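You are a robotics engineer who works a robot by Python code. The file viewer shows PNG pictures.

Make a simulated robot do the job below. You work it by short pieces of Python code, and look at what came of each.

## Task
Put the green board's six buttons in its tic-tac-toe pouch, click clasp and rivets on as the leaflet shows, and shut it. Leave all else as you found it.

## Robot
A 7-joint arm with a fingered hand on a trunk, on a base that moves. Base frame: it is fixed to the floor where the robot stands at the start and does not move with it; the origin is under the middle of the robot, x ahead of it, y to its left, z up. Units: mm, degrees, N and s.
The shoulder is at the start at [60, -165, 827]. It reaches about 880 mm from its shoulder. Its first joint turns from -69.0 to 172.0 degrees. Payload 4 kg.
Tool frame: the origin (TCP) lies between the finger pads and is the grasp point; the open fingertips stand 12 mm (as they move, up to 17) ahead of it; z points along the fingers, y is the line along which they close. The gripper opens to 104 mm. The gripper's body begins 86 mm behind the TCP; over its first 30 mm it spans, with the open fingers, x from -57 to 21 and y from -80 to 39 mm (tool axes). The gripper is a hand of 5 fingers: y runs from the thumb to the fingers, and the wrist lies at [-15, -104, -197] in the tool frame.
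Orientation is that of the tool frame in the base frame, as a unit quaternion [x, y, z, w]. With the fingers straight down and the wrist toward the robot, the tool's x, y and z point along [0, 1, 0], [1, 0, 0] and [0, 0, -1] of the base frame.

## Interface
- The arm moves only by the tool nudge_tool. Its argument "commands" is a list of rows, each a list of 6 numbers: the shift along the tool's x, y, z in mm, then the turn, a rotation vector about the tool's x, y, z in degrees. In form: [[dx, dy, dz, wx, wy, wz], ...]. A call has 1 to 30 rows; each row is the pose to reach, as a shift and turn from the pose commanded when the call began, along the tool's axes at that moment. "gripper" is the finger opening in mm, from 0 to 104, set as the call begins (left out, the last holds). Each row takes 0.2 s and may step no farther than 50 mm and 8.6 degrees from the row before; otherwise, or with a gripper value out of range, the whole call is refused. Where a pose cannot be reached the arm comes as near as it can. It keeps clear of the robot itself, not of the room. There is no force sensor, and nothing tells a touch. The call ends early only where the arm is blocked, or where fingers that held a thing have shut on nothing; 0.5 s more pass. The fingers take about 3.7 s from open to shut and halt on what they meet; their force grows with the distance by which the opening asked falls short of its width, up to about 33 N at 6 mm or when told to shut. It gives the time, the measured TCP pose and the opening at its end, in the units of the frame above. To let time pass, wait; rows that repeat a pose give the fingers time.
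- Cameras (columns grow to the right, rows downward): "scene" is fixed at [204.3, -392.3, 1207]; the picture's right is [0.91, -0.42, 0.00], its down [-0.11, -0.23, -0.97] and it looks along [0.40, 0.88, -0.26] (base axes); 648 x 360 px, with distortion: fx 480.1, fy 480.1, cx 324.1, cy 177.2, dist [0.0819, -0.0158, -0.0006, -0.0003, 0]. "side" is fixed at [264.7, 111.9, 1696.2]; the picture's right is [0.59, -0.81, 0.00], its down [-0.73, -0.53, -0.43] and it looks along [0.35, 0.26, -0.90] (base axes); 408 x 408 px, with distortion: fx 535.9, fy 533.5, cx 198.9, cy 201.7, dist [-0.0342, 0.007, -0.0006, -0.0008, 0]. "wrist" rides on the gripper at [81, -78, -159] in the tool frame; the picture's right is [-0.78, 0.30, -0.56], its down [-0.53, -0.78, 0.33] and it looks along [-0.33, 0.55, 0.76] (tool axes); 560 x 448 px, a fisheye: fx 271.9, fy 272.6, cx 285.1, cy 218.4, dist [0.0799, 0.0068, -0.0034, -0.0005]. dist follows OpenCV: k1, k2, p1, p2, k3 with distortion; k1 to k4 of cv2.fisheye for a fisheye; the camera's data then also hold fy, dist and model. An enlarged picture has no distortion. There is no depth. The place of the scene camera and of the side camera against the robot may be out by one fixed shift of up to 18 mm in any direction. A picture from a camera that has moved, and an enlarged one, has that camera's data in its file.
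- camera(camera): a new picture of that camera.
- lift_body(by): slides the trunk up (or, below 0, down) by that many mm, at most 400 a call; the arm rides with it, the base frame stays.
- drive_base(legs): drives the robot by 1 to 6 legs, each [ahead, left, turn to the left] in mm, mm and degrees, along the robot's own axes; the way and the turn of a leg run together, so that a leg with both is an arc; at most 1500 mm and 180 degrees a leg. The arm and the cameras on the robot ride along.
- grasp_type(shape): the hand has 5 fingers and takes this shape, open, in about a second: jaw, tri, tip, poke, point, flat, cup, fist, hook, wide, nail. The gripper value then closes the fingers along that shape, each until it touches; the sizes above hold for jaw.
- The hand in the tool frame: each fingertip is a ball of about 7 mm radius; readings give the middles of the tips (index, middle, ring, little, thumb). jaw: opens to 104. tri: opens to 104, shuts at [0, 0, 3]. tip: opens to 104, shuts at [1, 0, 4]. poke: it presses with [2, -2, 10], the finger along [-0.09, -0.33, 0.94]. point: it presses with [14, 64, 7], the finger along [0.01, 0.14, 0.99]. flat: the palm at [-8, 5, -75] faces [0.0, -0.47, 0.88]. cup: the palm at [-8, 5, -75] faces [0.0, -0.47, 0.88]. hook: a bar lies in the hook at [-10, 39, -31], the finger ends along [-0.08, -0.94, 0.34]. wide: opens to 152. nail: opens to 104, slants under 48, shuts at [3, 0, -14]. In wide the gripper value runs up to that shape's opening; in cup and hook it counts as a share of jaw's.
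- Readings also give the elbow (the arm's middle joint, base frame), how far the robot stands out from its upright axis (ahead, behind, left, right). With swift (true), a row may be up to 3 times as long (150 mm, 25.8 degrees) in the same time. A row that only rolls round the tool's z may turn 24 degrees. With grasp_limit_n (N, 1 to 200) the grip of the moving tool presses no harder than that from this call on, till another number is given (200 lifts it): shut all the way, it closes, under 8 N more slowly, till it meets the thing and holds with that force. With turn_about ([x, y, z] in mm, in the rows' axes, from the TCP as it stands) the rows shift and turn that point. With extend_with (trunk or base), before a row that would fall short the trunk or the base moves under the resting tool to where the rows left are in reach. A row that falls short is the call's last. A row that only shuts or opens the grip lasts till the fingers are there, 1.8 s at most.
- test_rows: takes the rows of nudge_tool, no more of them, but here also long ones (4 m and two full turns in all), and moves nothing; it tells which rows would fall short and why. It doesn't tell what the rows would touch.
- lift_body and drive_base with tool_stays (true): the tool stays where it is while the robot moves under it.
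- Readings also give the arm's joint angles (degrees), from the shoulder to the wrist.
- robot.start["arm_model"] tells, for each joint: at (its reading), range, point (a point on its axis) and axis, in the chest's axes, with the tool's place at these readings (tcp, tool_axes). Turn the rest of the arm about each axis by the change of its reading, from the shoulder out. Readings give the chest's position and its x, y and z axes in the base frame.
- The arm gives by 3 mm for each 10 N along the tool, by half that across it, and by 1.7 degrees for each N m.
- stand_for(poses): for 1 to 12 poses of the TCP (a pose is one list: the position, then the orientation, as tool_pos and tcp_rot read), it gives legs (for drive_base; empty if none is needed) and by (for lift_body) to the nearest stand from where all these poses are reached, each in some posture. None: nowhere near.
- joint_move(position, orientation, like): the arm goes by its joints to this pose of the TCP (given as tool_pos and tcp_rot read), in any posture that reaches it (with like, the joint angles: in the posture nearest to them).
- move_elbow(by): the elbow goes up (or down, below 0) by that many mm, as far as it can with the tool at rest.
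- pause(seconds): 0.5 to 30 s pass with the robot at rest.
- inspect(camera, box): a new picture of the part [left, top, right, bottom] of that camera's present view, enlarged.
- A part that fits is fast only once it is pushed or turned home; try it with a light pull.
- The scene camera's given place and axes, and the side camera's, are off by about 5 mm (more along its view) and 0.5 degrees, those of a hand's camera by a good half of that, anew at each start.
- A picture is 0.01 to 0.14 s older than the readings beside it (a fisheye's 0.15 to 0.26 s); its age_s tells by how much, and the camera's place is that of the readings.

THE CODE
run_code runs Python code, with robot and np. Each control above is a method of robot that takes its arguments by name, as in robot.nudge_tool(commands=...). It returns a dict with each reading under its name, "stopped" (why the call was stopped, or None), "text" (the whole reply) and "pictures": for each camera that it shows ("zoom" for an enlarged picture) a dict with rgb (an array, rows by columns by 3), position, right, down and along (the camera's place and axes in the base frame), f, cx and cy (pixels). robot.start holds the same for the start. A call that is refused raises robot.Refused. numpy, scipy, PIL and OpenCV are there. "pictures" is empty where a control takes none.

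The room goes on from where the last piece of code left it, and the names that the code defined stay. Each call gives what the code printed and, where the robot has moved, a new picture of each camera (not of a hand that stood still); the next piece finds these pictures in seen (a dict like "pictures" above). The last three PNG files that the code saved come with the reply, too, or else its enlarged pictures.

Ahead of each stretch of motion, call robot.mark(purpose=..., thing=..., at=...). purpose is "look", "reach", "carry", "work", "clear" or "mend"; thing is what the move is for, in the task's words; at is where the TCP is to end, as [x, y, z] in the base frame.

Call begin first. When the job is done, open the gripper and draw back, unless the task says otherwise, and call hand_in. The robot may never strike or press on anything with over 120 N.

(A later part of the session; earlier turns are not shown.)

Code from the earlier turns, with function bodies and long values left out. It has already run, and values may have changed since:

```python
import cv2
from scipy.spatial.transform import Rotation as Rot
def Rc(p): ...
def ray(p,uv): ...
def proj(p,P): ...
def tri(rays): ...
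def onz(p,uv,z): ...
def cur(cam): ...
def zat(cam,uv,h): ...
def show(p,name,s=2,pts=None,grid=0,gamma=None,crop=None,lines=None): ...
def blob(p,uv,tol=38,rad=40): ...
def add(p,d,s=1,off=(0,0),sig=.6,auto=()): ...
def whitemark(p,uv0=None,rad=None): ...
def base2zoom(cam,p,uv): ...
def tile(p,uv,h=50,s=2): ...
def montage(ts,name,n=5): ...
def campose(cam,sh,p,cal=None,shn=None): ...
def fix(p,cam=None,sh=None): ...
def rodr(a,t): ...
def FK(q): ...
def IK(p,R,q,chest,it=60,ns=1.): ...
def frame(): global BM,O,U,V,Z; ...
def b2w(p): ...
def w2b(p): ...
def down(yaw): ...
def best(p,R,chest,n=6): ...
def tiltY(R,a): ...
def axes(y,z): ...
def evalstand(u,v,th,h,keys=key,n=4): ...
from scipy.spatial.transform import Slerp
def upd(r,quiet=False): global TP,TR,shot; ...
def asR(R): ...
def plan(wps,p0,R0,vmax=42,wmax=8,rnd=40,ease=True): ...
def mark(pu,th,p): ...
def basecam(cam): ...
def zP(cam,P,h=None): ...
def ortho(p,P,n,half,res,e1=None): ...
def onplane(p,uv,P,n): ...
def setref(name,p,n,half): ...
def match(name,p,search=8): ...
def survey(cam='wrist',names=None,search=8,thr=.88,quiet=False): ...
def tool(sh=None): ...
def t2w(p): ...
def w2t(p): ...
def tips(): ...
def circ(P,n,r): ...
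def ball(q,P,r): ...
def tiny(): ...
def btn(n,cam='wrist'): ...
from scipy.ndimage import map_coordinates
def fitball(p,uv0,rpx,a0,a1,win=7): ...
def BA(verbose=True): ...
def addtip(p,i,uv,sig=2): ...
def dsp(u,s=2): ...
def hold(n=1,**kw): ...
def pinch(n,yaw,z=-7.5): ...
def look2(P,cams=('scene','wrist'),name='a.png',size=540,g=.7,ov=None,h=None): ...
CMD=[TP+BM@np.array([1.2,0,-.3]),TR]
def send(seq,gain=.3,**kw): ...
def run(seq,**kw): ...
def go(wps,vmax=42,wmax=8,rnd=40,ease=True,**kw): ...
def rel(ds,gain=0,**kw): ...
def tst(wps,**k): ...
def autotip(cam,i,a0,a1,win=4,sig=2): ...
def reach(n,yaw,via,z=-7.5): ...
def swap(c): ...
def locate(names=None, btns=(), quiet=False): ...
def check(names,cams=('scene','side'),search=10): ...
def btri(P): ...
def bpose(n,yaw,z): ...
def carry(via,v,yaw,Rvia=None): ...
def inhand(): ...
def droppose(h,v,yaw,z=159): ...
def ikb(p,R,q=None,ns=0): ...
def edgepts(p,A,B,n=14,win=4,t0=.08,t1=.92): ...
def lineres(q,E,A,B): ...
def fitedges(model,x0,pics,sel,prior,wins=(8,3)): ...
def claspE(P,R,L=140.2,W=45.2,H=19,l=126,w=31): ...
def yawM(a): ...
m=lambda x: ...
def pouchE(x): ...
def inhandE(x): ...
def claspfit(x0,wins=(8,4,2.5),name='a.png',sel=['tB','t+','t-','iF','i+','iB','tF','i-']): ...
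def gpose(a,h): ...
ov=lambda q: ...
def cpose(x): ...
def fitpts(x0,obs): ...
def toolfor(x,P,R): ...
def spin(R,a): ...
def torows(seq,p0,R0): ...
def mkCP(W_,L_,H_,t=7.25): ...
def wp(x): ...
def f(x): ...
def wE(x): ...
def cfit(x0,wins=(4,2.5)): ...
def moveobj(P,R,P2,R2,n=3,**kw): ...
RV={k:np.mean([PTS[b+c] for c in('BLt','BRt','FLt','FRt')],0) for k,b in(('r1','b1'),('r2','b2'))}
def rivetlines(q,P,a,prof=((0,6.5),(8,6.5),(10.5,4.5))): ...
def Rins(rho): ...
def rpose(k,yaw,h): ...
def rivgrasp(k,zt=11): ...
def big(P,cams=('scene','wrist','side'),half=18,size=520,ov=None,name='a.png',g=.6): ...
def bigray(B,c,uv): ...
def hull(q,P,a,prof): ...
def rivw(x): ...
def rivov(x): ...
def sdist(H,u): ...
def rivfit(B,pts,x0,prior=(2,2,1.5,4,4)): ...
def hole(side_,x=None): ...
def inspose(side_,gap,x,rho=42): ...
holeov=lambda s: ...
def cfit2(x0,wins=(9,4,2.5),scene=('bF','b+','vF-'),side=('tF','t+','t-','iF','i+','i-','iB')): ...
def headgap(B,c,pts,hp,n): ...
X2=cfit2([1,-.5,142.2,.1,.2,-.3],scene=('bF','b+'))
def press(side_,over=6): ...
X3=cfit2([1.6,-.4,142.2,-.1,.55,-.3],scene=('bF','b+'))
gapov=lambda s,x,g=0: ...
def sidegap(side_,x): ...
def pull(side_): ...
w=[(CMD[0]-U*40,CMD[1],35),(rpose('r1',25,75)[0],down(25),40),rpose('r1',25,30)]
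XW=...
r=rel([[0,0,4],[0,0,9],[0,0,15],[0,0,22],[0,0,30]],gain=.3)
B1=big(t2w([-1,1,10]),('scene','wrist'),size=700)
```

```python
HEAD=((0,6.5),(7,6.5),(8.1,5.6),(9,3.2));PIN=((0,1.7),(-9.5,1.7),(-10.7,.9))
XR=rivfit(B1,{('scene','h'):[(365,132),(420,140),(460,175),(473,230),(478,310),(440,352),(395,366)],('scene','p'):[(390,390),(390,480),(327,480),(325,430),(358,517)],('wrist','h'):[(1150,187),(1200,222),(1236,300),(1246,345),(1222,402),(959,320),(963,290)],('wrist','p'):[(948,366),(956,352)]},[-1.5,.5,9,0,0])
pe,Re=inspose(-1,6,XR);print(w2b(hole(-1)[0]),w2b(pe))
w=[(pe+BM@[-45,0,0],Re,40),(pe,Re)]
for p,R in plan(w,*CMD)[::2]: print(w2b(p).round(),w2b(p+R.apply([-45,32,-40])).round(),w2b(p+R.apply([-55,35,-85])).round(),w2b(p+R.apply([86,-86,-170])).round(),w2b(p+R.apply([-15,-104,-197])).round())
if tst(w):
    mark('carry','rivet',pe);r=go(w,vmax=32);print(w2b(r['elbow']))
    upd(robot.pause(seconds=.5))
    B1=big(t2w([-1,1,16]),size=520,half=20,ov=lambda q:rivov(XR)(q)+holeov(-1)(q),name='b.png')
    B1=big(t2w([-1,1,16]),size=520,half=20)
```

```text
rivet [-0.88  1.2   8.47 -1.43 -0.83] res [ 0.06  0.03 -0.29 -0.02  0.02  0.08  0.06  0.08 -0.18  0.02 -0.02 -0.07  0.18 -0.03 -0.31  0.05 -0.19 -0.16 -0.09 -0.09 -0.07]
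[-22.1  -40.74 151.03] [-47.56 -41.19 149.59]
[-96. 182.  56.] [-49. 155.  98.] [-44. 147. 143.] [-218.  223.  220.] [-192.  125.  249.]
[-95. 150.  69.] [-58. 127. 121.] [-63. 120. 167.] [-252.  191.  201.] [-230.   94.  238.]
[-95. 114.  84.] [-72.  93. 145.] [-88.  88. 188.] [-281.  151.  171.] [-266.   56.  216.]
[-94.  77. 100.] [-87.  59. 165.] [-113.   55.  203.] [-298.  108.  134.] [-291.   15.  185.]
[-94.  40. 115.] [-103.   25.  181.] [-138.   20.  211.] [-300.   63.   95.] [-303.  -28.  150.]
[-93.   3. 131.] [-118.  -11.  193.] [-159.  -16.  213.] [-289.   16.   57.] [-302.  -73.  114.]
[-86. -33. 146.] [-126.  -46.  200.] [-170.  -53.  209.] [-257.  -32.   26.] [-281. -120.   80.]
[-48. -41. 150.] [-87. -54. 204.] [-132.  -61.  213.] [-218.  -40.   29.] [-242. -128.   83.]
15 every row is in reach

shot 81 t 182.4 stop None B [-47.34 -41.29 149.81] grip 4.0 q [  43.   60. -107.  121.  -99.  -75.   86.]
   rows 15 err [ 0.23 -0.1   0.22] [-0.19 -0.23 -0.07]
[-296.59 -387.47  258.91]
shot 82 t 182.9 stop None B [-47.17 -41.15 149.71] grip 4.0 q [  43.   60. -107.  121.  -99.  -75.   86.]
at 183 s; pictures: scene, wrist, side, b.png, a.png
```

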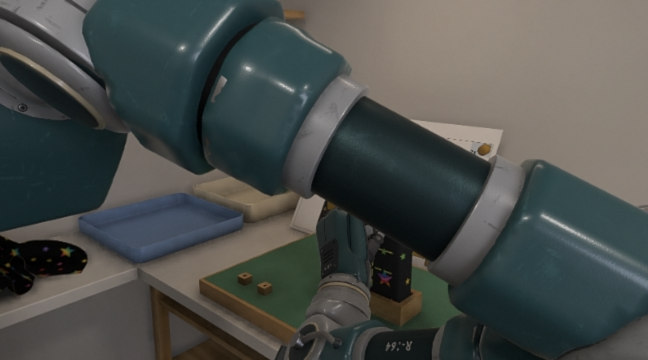

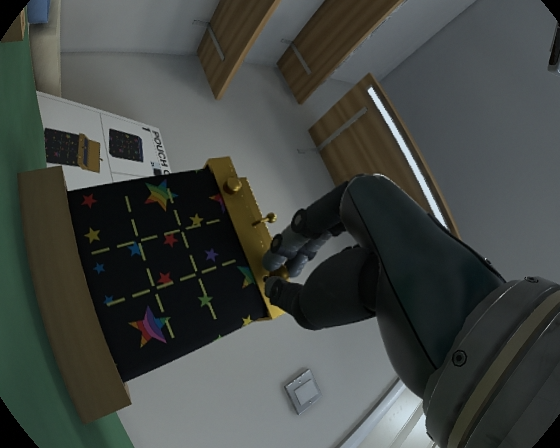

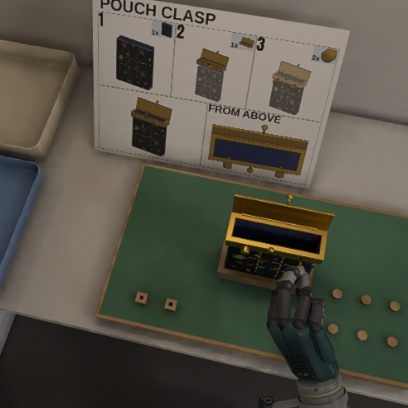

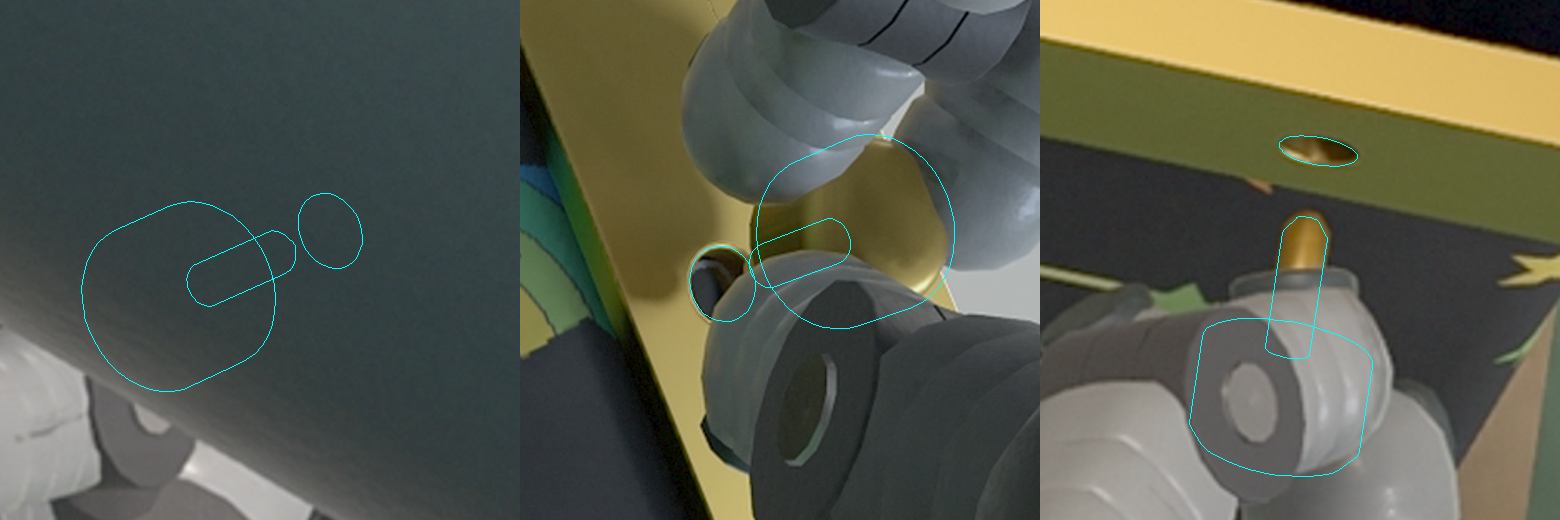

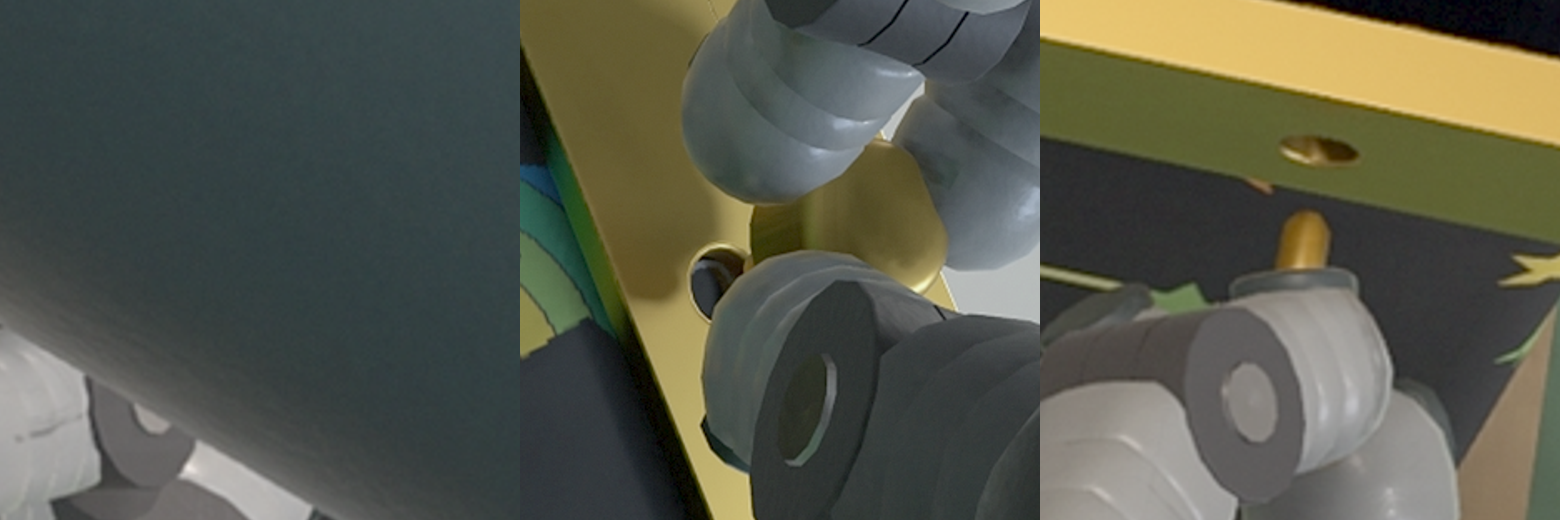

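```python
hp,e=tri([bigray(B1,'wrist',(721,282)),bigray(B1,'side',(1319,151))]);print('hole',w2b(hp),e,w2b(hole(-1)[0]))
XR2=rivfit(B1,{('side','p'):[(1281,240),(1277,262),(1331,235),(1326,262),(1309,210)],('wrist','h'):[(880,139),(912,160),(938,210),(947,245),(930,284),(750,235),(753,207)],('wrist','p'):[(744,264)]},XR,prior=(1,1,1,2,2))
P,a=rivw(XR2);tp=P+10.7*a;print('head',w2b(P),'tip',w2b(tp),'axis deg',np.degrees(a@BM),'to go',(hp-tp)@BM)
big(hole(1)[0]-U*4,('wrist',),size=600,half=14,ov=gapov(1,XW,1.0));
```

```text
hole [-22.05 -40.68 150.99] [0.1, 0.1] [-22.1  -40.74 151.03]
rivet [-0.68  1.    9.15 -2.44 -1.16] res [ 0.14  0.15  0.14  0.11 -0.01  0.06 -0.09 -0.34  0.11 -0.16 -0.16 -0.05 -0.02]
head [-38.02 -40.71 150.88] tip [-27.32 -40.87 150.98] axis deg [57.29 -0.84  0.54] to go [5.27 0.18 0.01]
at 183 s; pictures: a.png
```

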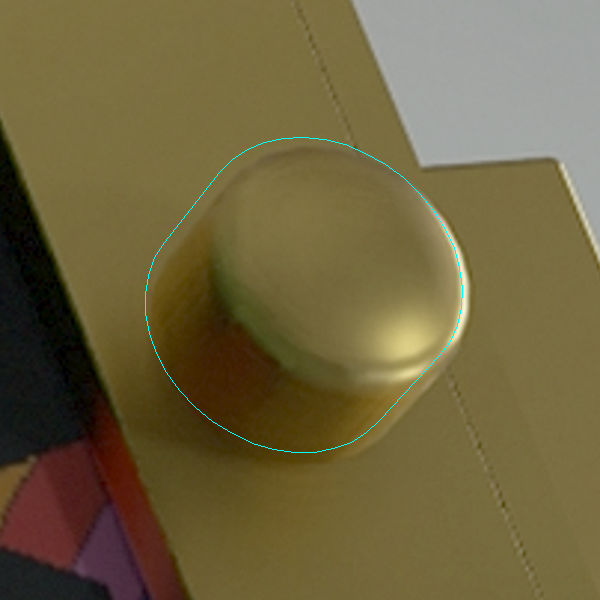

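```python
mark('work','rivet',TP+U*14)
r=rel([[u,.15,.3] for u in(2,4,6,8,10,12,13.8)]);print(r['fingertips'])
def cfit3(x0,wins=(9,4,2.5)):
    b=zP('side',b2w(x0[:3])+[0,0,6],58);g=lambda y:[y[0],y[1],142.2,0,y[0]*.4,y[2]]
    y=fitedges(lambda y:wE(g(y)),np.array([x0[0],x0[1],x0[5]]),{'side':b},{'side':('tF','t+','t-','iF','i+','i-','iB')},[5,5,5],wins);x=np.array(g(y));print('clasp',x,'holes',w2b(hole(1,x)[0]),w2b(hole(-1,x)[0]));return x
X2=cfit3(XW)
B1=big(hp-U*4,('wrist','side'),size=520,half=20,ov=lambda q:rivov(XR2)(q)+[proj(q,circ(*hole(-1,X2),3))]);print(w2b(rivw(XR2)[0]))
```

```text
shot 83 t 184.5 stop None B [-33.62 -41.58 151.31] grip 4.0 q [  44.   60. -106.  120.  -98.  -74.   88.]
   rows 7 err [ 0.08 -0.5   1.35] [-0.03  0.   -0.06]
[[9.6, 6.0, 3.8], [-9.3, 9.8, 3.4], [-25.1, -3.7, -65.9], [-36.8, -4.5, -70.8], [0.1, -10.6, 2.2]]
   edge res [('si', 'tF', -0.0), ('si', 't+', -0.2), ('si', 't-', 0.2), ('si', 'iF', -0.02), ('si', 'i+', -0.24), ('si', 'i-', 0.2), ('si', 'iB', 0.08)]
clasp [  1.01  -0.52 142.2    0.     0.4    0.02] holes [-21.09  39.48 151.36] [-21.07 -40.52 151.36]
[-24.47 -41.15 152.47]
at 185 s; pictures: scene, wrist, side, a.png
```

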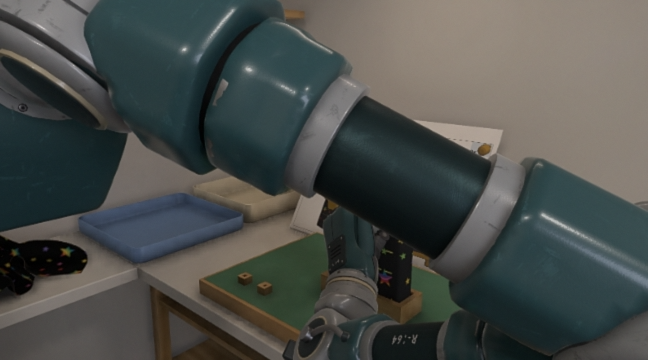

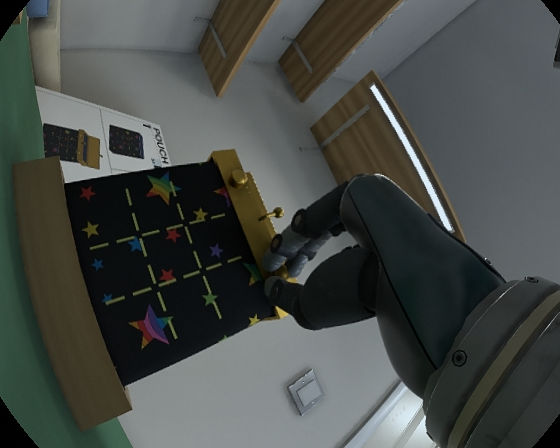

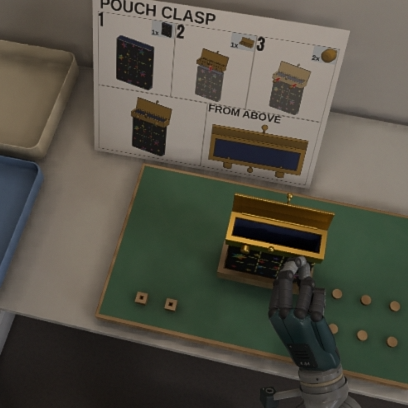

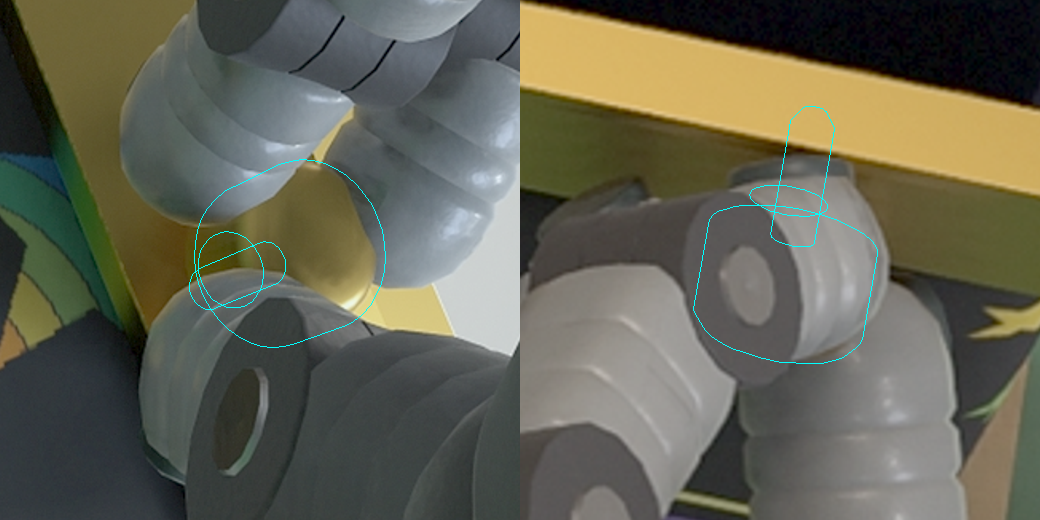

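```python
r=rel([[1,.3,-.9]]*4+[[-3,.3,-.9],[-8,.3,-.9],[-12,.3,-.9],[-15.5,.3,-.9]],gripper=19)
X2=cfit3(XW);print('gap',sidegap(-1,X2),sidegap(1,X2))
B1=big(hp-U*6,('side','wrist'),size=520,half=18,ov=gapov(-1,X2,3));
```

```text
shot 84 t 186.6 stop None B [-50.72 -39.28 148.51] grip 20.3 q [  43.   60. -106.  121. -100.  -75.   86.]
   rows 8 err [-1.52  1.49 -0.55] [-0.03  0.   -0.06]
   edge res [('si', 'tF', -0.0), ('si', 't+', -0.2), ('si', 't-', 0.21), ('si', 'iF', -0.02), ('si', 'i+', -0.22), ('si', 'i-', 0.21), ('si', 'iB', 0.06)]
clasp [ -0.04  -0.47 142.2    0.    -0.02  -0.04] holes [-22.17  39.54 151.19] [-22.22 -40.46 151.19]
gap [2.74 2.7  2.74] [1.12 1.2  1.24]
at 187 s; pictures: scene, wrist, side, a.png
```

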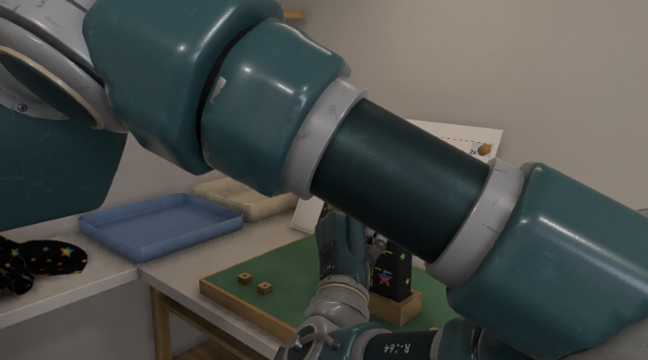

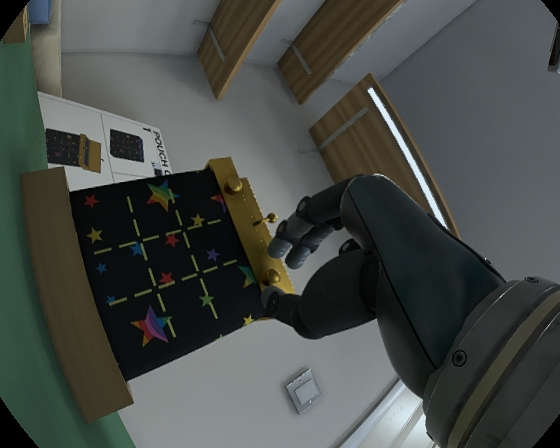

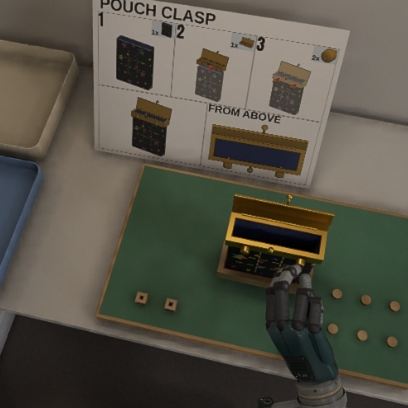

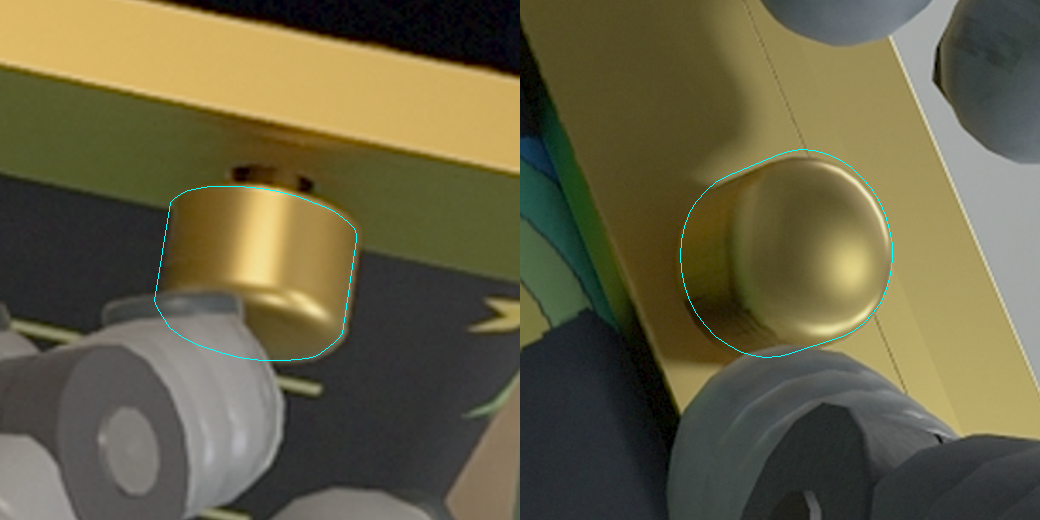

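```python
r=hold(1,gripper=0,grasp_limit_n=30)
fw=BM@np.array([0,-.4,1.0])
d=(hole(-1,X2)[0]-(CMD[0]+fw+CMD[1].apply([0,1.2,10])))@BM;du=-38.4+8-w2b(CMD[0])[0];print(d,du)
mark('work','rivet',CMD[0]+U*(du-8))
r=rel([[du*t,d[1],d[2]] for t in(.1,.25,.4,.55,.7,.85,1)]);print(r['fingertips'])
X3=cfit3([1.6,-.4,142.2,0,.6,0]);print('gap R',sidegap(-1,X3),'L',sidegap(1,X3))
B1=big(hp-U*4,('side','wrist'),size=520,half=18,ov=gapov(-1,X3,1));
```

```text
shot 85 t 188.1 stop None B [-51.03 -39.25 148.71] grip 0.2 q [  43.   60. -106.  121. -100.  -75.   86.]
[17.   -0.39  0.29] 18.796371548122643
shot 86 t 190.0 stop None B [-36.81 -42.15 148.31] grip 0.2 q [  44.   60. -105.  119.  -98.  -74.   88.]
   rows 7 err [-6.41 -0.99 -1.03] [-0.11 -0.01  0.01]
[[8.6, 1.3, 2.6], [-8.9, -2.3, -0.1], [-25.2, -4.4, -64.2], [-37.0, -5.5, -69.6], [0.3, -2.4, 1.5]]
   edge res [('si', 'tF', 0.0), ('si', 't+', -0.2), ('si', 't-', 0.24), ('si', 'iF', -0.04), ('si', 'i+', -0.24), ('si', 'i-', 0.24), ('si', 'iB', 0.12)]
clasp [  1.94  -0.17 142.2    0.     0.78  -0.02] holes [-20.07  39.84 151.5 ] [-20.1  -40.16 151.5 ]
gap R [0.84 0.9  0.94] L [1.08 1.02 1.06]
at 190 s; pictures: scene, wrist, side, a.png
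```

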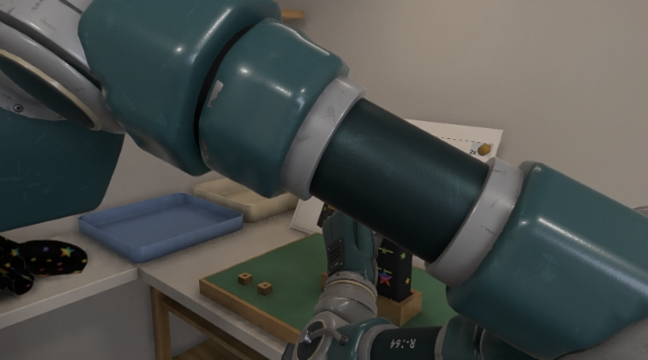

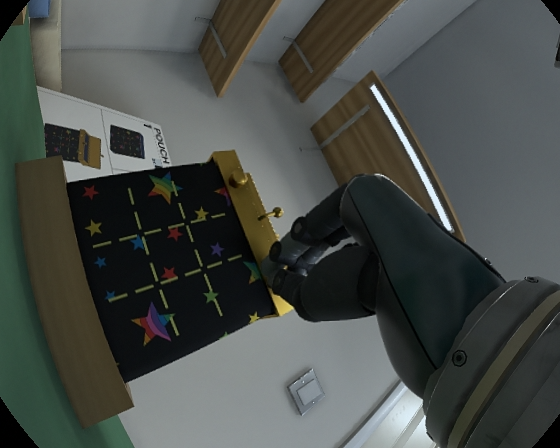

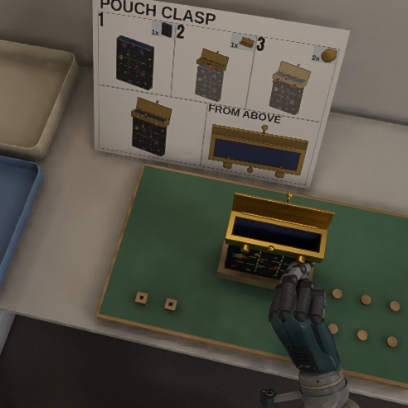

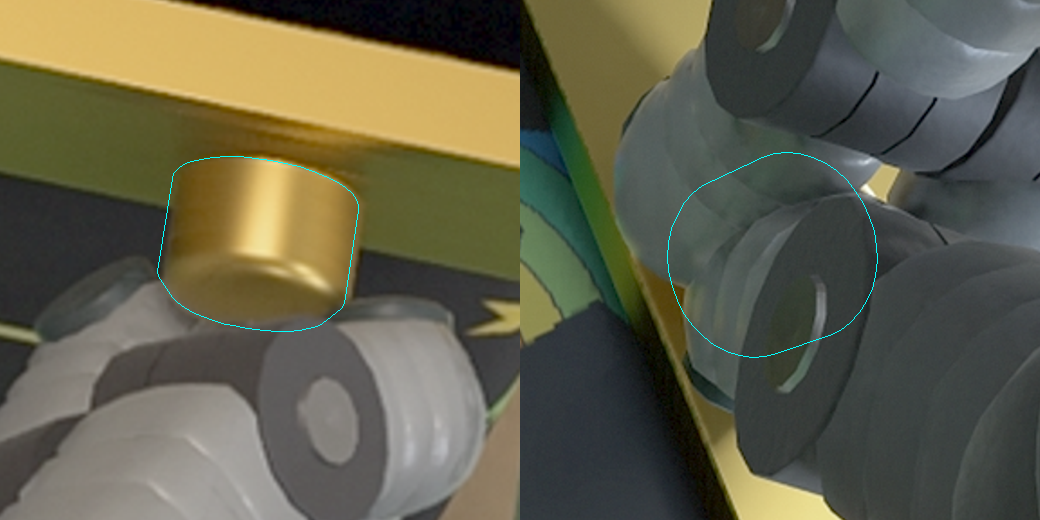

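```python
mark('work','rivet',TP+U*1)
rel([[-4,0,0],[-8,0,0],[-11.5,0,0]])
hold(1,gripper=19)
d=(hole(-1,X2)[0]-(CMD[0]+fw+CMD[1].apply([-.5,.8,10])))@BM;du=-34.2-w2b(CMD[0])[0];print(d,du)
rel([[du*t,d[1],d[2]] for t in(.4,.8,1)])
r=hold(1,gripper=0,grasp_limit_n=12);print(r['fingertips'])
Xa=cfit3(X3)
r=rel([[-1.5,0,0],[-3,-.3,.3],[-4.5,-.6,.6]]);print(r['fingertips'])
Xb=cfit3([-3,-.4,142.2,0,-1,0],wins=(12,5,2.5))
upd(robot.pause(seconds=.5))
big(hole(-1,Xb)[0]-U*5,('side','wrist'),size=520,half=18,ov=lambda q:gapov(-1,Xb,1)(q)+[proj(q,np.array(wE(Xb)[k])) for k in('tF','bF')]);
```

```text
shot 87 t 191.1 stop None B [-41.62 -40.17 150.61] grip 0.2 q [  44.   60. -107.  120.  -99.  -75.   87.]
   rows 3 err [0.28 0.99 1.27] [0.01 0.01 0.13]
shot 88 t 192.5 stop None B [-40.57 -39.76 148.61] grip 19.4 q [  44.   60. -107.  120.  -99.  -75.   87.]
[ 9.68  0.64 -0.04] 7.699999999999925
shot 89 t 193.4 stop None B [-33.75 -39.12 150.31] grip 18.4 q [  45.   59. -106.  120.  -98.  -74.   87.]
   rows 3 err [0.45 1.4  1.  ] [-0.18 -0.03  0.09]
shot 90 t 194.9 stop None B [-34.05 -39.32 149.81] grip 1.5 q [  45.   59. -106.  119.  -98.  -74.   87.]
[[8.1, 1.5, 2.8], [-9.2, 10.6, 4.7], [-25.0, -7.0, -60.8], [-36.5, -8.7, -67.8], [0.4, -9.2, 2.8]]
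   edge res [('si', 'tF', -0.0), ('si', 't+', -0.2), ('si', 't-', 0.21), ('si', 'iF', -0.06), ('si', 'i+', -0.24), ('si', 'i-', 0.21), ('si', 'iB', 0.1)]
clasp [  1.64  -0.59 142.2    0.     0.65  -0.03] holes [-20.39  39.43 151.45] [-20.43 -40.57 151.45]
shot 91 t 196.4 stop None B [-38.6  -43.01 150.41] grip 0.0 q [  44.   60. -106.  120.  -99.  -75.   87.]
   rows 3 err [ 0.1  -1.89  0.5 ] [-0.06  0.05  0.06]
[[8.3, 1.6, 2.6], [-9.2, 10.6, 4.7], [-25.0, -5.6, -65.2], [-36.9, -4.5, -70.6], [0.4, -9.2, 2.8]]
   edge res [('si', 'tF', 0.08), ('si', 't+', -0.16), ('si', 't-', 0.58), ('si', 'iF', 0.03), ('si', 'i+', -0.16), ('si', 'i-', 0.56), ('si', 'iB', -0.19)]
clasp [ -1.22  -2.09 142.2    0.    -0.49  -0.32] holes [-23.23  38.03 151.01] [-23.67 -41.97 151.01]
shot 92 t 196.9 stop None B [-38.51 -43.05 150.61] grip 0.0 q [  44.   60. -106.  120.  -98.  -75.   87.]
at 197 s; pictures: scene, wrist, side, a.png
```

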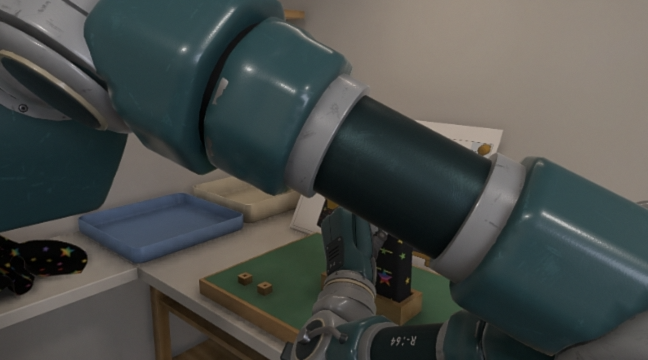

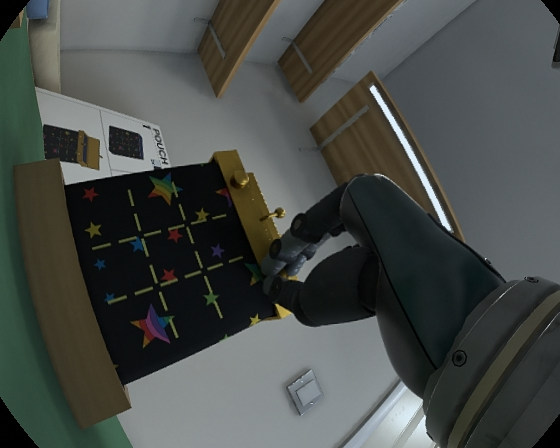

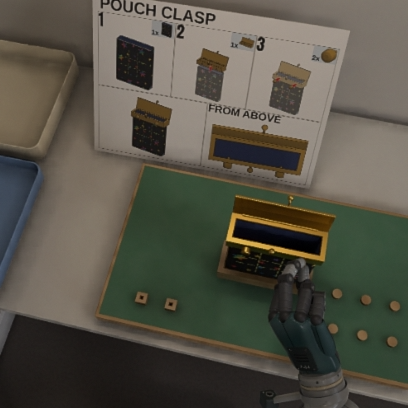

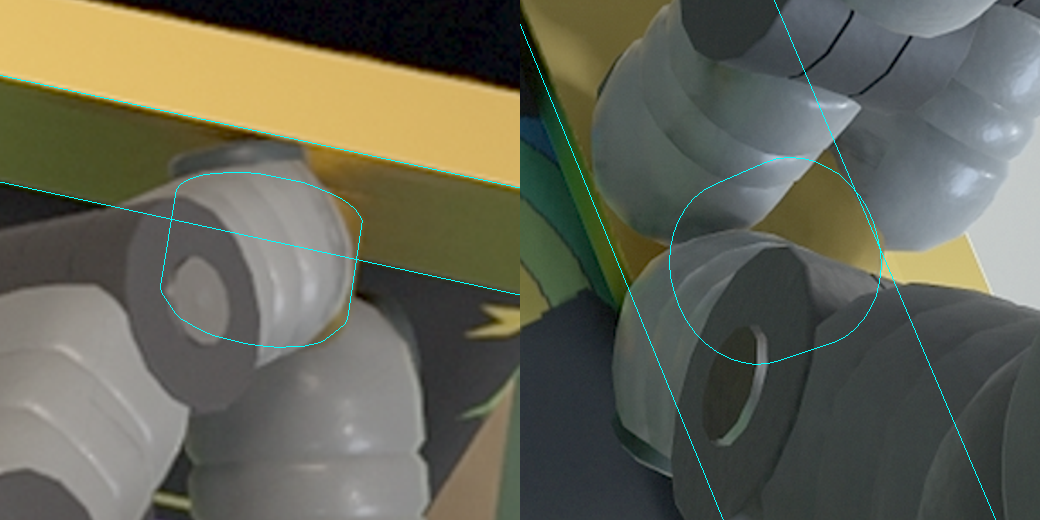

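```python
mark('clear','rivet',TP-U*40)
r=rel([[1.5,1,0]]*4+[[-4,1,0],[-14,1,2],[-28,1,6],[-38,1,12]],gripper=21)
XW=cfit3([0,-1,142.2,0,0,0]);print('gap R',sidegap(-1,XW),'L',sidegap(1,XW))
p=zP('side',b2w([5,0,170]),58);q=fix(p);P,R=wp(XW)
def lidpt(ang,r,l,off=0):
    t=np.radians(ang);return P+R@[-22.15+r*np.cos(t)-off*np.sin(t),l,21+r*np.sin(t)+off*np.cos(t)]
show(p,'a.png',2.2,gamma=.7,lines=[proj(q,np.array([lidpt(a,44.3,-75),lidpt(a,44.3,-40)])) for a in(95,100,105,110)]);
RL=down(20);w=[(b2w([-60,-35,262]),None,60),(b2w([45,-30,245]),RL)]
tst(w+[(b2w([45,-30,200]),RL,1),(b2w([-12,-30,172]),RL)])
```

```text
shot 93 t 199.1 stop None B [-77.78 -40.61 163.51] grip 21.5 q [  41.   63. -107.  126. -101.  -76.   83.]
   rows 8 err [-1.08 -0.48  1.6 ] [-0.03  0.   -0.06]
   edge res [('si', 'tF', 0.0), ('si', 't+', -0.2), ('si', 't-', 0.21), ('si', 'iF', -0.04), ('si', 'i+', -0.24), ('si', 'i-', 0.21), ('si', 'iB', 0.02)]
clasp [  0.02  -0.74 142.2    0.     0.01  -0.15] holes [-22.03  39.32 151.2 ] [-22.23 -40.68 151.2 ]
gap R [1.02 1.08 1.14] L [1.18 1.16 1.2 ]
16 would fall short: row 4, 5, 6, 7, 8, 9, 10, 11, 12, 13, 14, 15, 16 (row 4: joint 4 at its end (1 is at the shoulder); short by 10.0 mm and 5.0 degrees; another posture of the arm reaches the last pose; with extend_with the robot looks for a place from which the rows are in reach)
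at 199 s; pictures: scene, wrist, side, a.png
```

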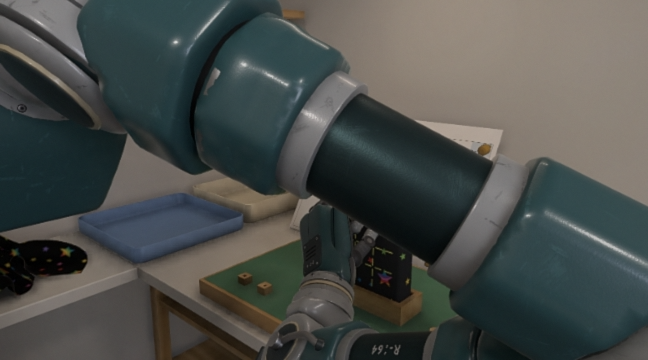

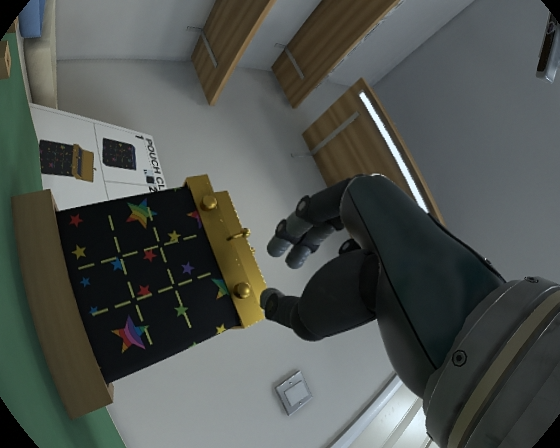

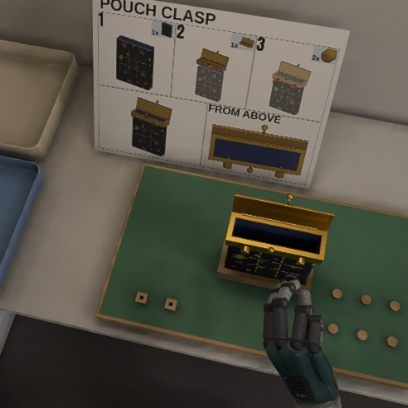

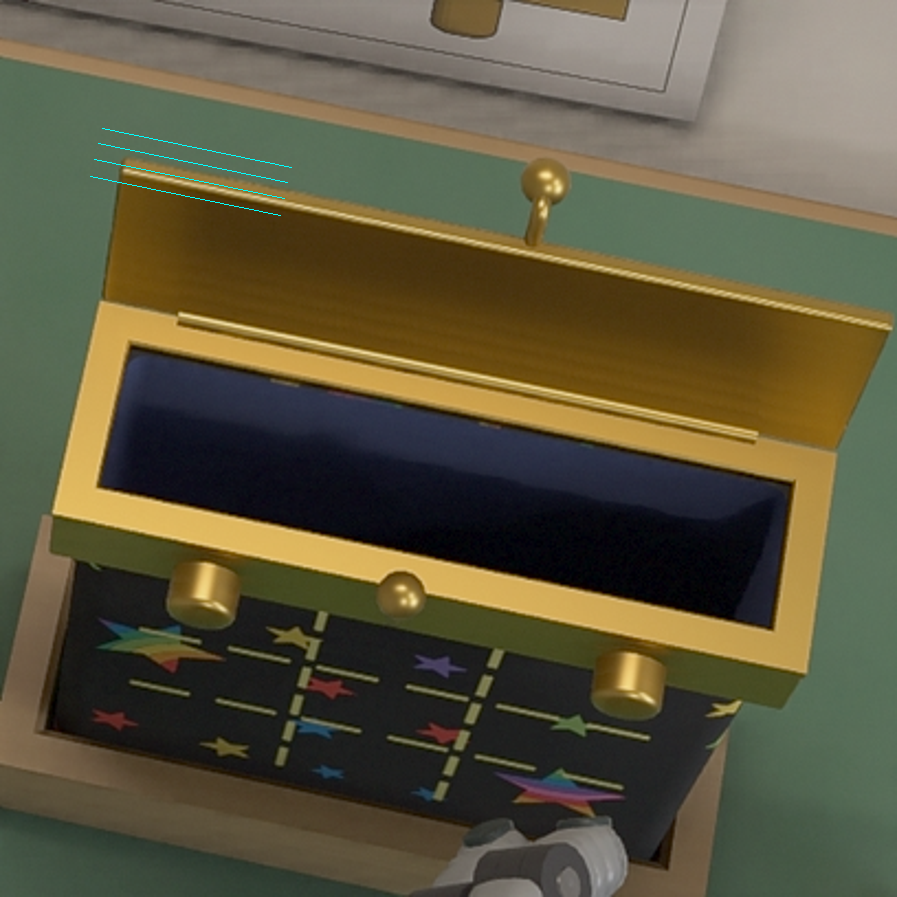

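```python
RL=down(25);Rm=Slerp([0,1],Rot.concatenate([CMD[1],asR(RL)]))
w=[(b2w([-45,-38,258]),Rm(.1),45),(b2w([50,-32,248]),RL)]
if tst(w+[(b2w([45,-32,200]),RL,1),(b2w([-12,-32,172]),RL)]):
    mark('reach','clasp lid',b2w([45,-32,200]));go(w)
    r=upd(robot.grasp_type(shape='poke'));r=upd(robot.pause(seconds=.6));print(r['fingertips'],r['grip_width']);print(w2b(tips()))
    look2(b2w([30,-30,230]),('scene','side','wrist'),size=500,h={'scene':50,'side':60,'wrist':100});
```

```text
18 would fall short: row 5, 6, 7, 8, 9, 10, 11, 12, 13, 14, 15, 16, 17, 18 (row 5: joint 4 at its end (1 is at the shoulder); short by 6.0 mm and 7.0 degrees; another posture of the arm reaches the last pose; with extend_with the robot looks for a place from which the rows are in reach)
at 199 s; pictures: scene, wrist, side
```

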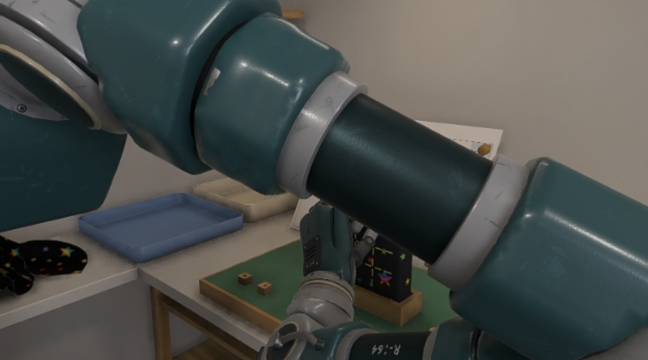

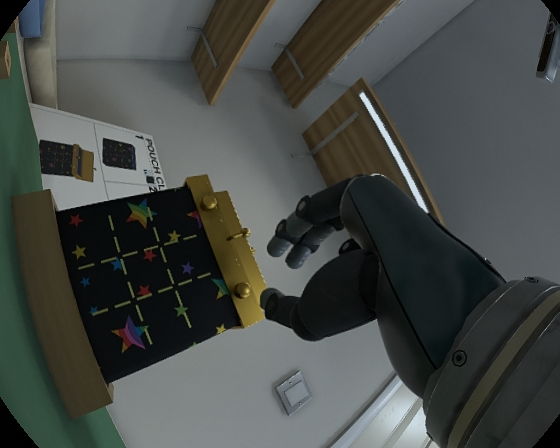

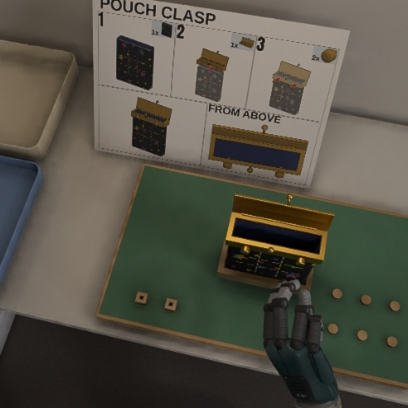

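```python
sh=b2w([-418,-106,396])
for yaw,v in((25,-32),(0,42),(-15,42),(60,-32),(85,-35)):
    RL=down(yaw);Rm=Slerp([0,1],Rot.concatenate([CMD[1],asR(RL)]))
    for via,fr in(([-45,v,258],0),([-25,v,258],0),([-45,v,258],.1),([-55,v,170],.8)):
        w=[(b2w(via),Rm(fr),45)]+([(b2w([-30,v,250]),RL,40)] if via[2]<200 else [])+[(b2w([50,v,248]),RL)]
        seq=plan(w,*CMD);print(yaw,v,via,fr,len(seq),round(min(np.linalg.norm(p+R.apply([-15,-104,-197])-sh) for p,R in seq)))
tiny()
```

```text
25 -32 [-45, -32, 258] 0 16 226
25 -32 [-25, -32, 258] 0 16 235
25 -32 [-45, -32, 258] 0.1 15 221
25 -32 [-55, -32, 170] 0.8 16 208
0 42 [-45, 42, 258] 0 18 248
0 42 [-25, 42, 258] 0 18 256
0 42 [-45, 42, 258] 0.1 16 242
0 42 [-55, 42, 170] 0.8 16 226
-15 42 [-45, 42, 258] 0 18 255
-15 42 [-25, 42, 258] 0 18 264
-15 42 [-45, 42, 258] 0.1 17 250
-15 42 [-55, 42, 170] 0.8 17 239
60 -32 [-45, -32, 258] 0 16 238
60 -32 [-25, -32, 258] 0 16 248
60 -32 [-45, -32, 258] 0.1 15 232
60 -32 [-55, -32, 170] 0.8 16 230
85 -35 [-45, -35, 258] 0 17 251
85 -35 [-25, -35, 258] 0 17 261
85 -35 [-45, -35, 258] 0.1 16 245
85 -35 [-55, -35, 170] 0.8 16 250
at 199 s; pictures: t.png
```

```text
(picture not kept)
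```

```python
RL=down(85);w=[(b2w([-25,-36,260]),CMD[1],35),(b2w([50,-36,250]),RL)]
if tst(w+[(b2w([45,-36,200]),RL,1),(b2w([-12,-36,172]),RL)]):
    mark('reach','clasp lid',b2w([45,-36,200]));go(w)
    r=upd(robot.grasp_type(shape='poke'));print(r['fingertips'],r['grip_width']);print(w2b(tips()))
    look2(b2w([30,-30,230]),('scene','side','wrist'),size=500,h={'scene':50,'side':60,'wrist':100});
```

```text
20 every row is in reach

shot 94 t 203.2 stop None B [ 50.25 -33.72 250.51] grip 21.5 q [ 116.   46. -118.   95.  137.  -55.  -55.]
   rows 17 err [0.25 2.28 0.51] [0.14 0.08 0.18]
shot 95 t 204.8 stop None B [ 50.09 -34.09 251.01] grip 0.1 q [ 116.   46. -118.   95.  137.  -55.  -54.]
[[1.8, 3.6, 4.2], [-8.5, -3.0, -44.4], [-25.2, -7.2, -51.4], [-39.0, -7.9, -55.7], [12.4, 1.1, -39.5]] 0.1
[[ 48.6  -30.34 246.82]
 [ 58.28 -37.88 295.41]
 [ 74.57 -43.48 302.41]
 [ 88.26 -45.35 306.71]
 [ 37.8  -32.03 290.51]]
at 205 s; pictures: scene, wrist, side, a.png
```

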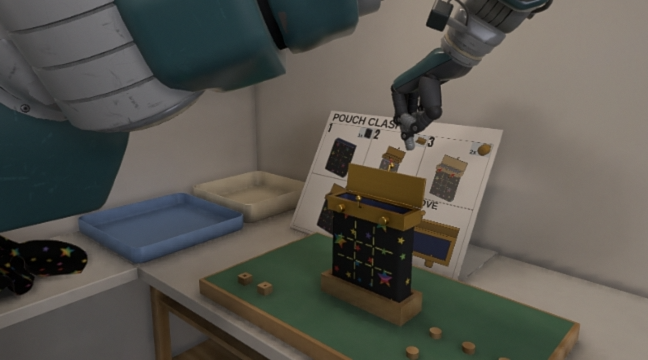

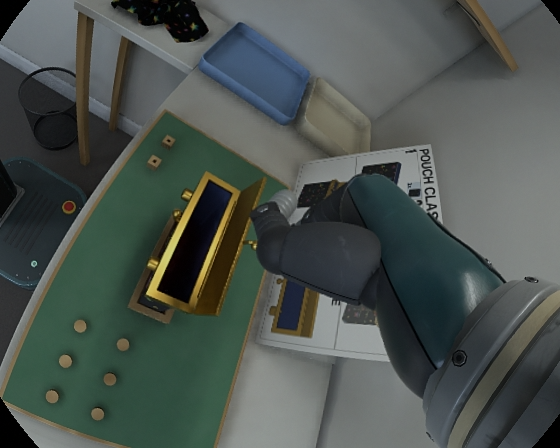

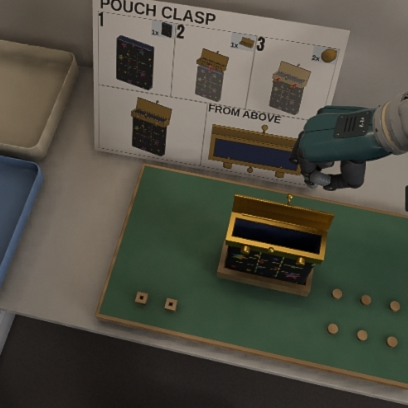

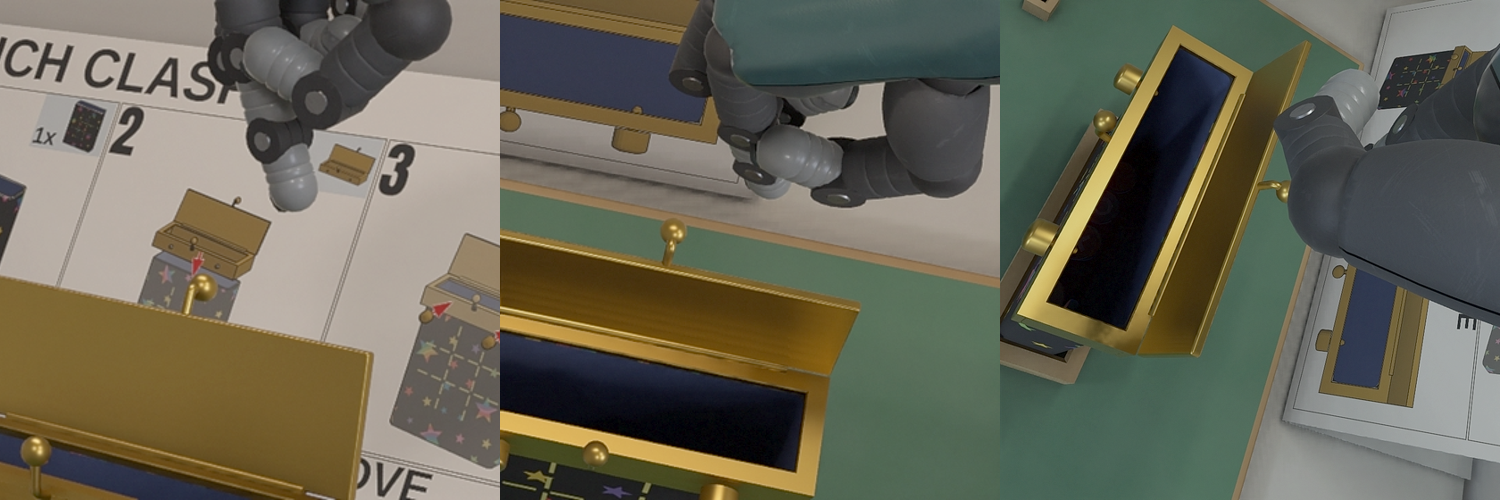

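```python
P,R=wp(XW);TIP=np.array([2,1,3.5])
def lp(ang,r=36,off=10.5): return lidpt(ang,r,33,off)-RL@TIP,asR(RL)
mark('work','clasp lid',lp(0)[0])
seq=plan([lp(110)],*CMD,vmax=22)+[lp(a) for a in(104,97,89,81,73,65,57,49,41,34,29)]
r=run(seq);print(r['fingertips'][0],w2b(tips()[0]))
look2(b2w([0,-10,175]),('scene','side'),size=600,h={'scene':55,'side':60},ov=lambda q:[proj(q,np.array(wE(XW)[k])) for k in('tF','bF','b+','t+')]+[proj(q,np.array([lidpt(29,0,70.2),lidpt(29,44.3,70.2),lidpt(29,44.3,-70.2)]))]);
```

```text
shot 96 t 208.6 stop None B [ -2.23 -35.58 193.21] grip 0.1 q [ 115.   52. -123.  108.  130.  -46.  -51.]
   rows 16 err [ 0.17 -0.68 -0.12] [ 0.11 -0.03  0.18]
[2.7, 0.5, 2.8] [ -4.88 -34.85 190.41]
at 209 s; pictures: scene, wrist, side, a.png
```

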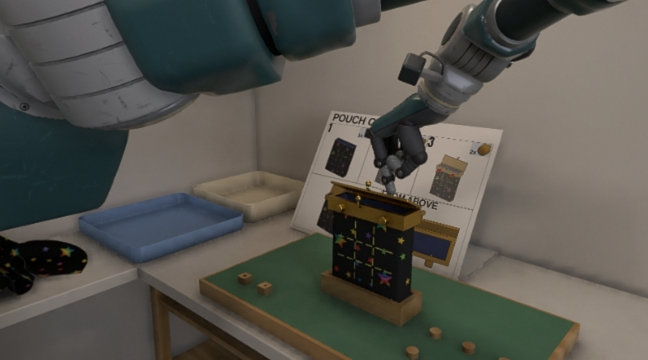

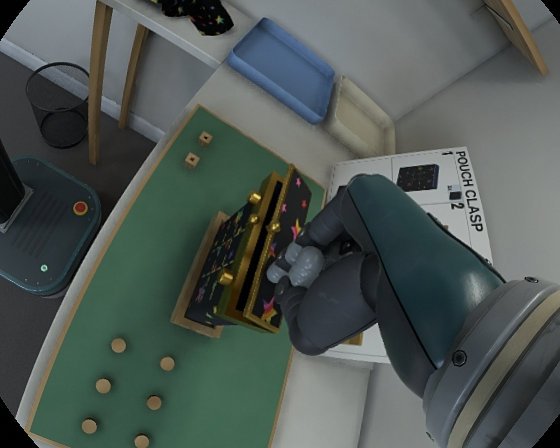

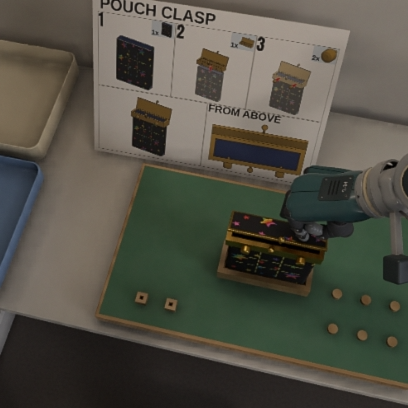

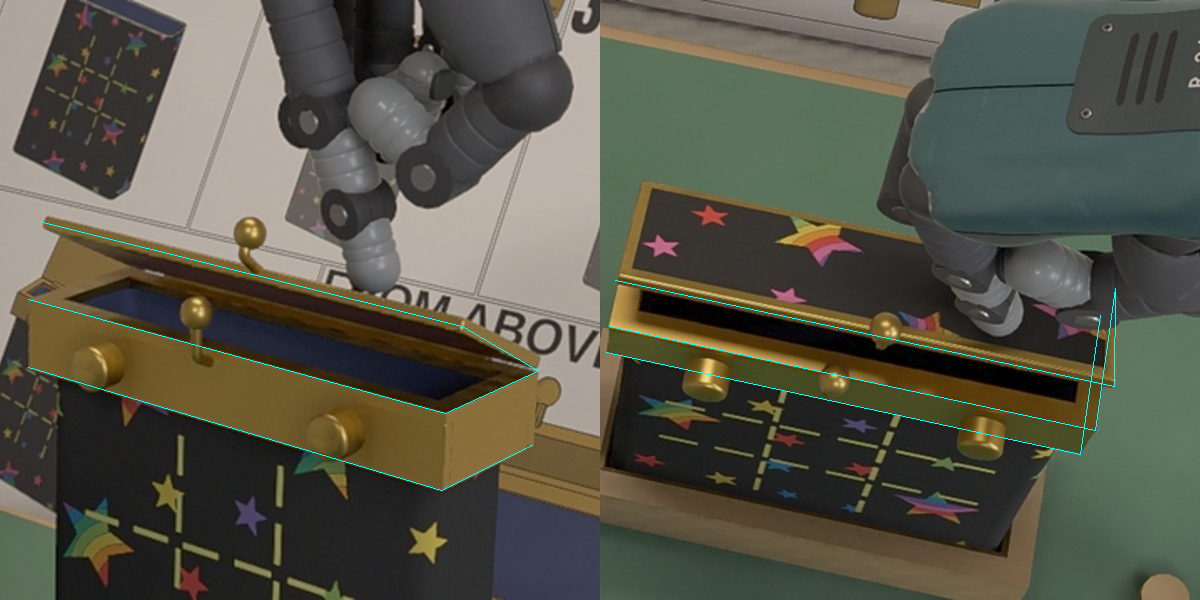

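```python
seq=[lp(a,r) for a,r in((23,35.5),(16,35),(10,34.5),(5,34),(2,34),(0,34))]+[lp(0,34,o) for o in(9,7.5,6)]
r=send(seq,gain=0);print(r['fingertips'][0],w2b(tips()[0]))
lidov=lambda q:[proj(q,np.array(wE(XW)[k])) for k in('bF','b+')]
look2(b2w([0,-10,165]),('scene','side'),size=700,h={'scene':52,'side':58},ov=lidov);
```

```text
shot 97 t 210.9 stop None B [-10.09 -33.59 177.51] grip 0.1 q [ 113.   52. -124.  109.  128.  -43.  -51.]
   rows 9 err [-0.08  1.29  4.81] [ 0.17 -0.28  0.06]
[1.6, -0.8, 3.4] [-11.74 -34.23 174.1 ]
at 211 s; pictures: scene, wrist, side, a.png
```

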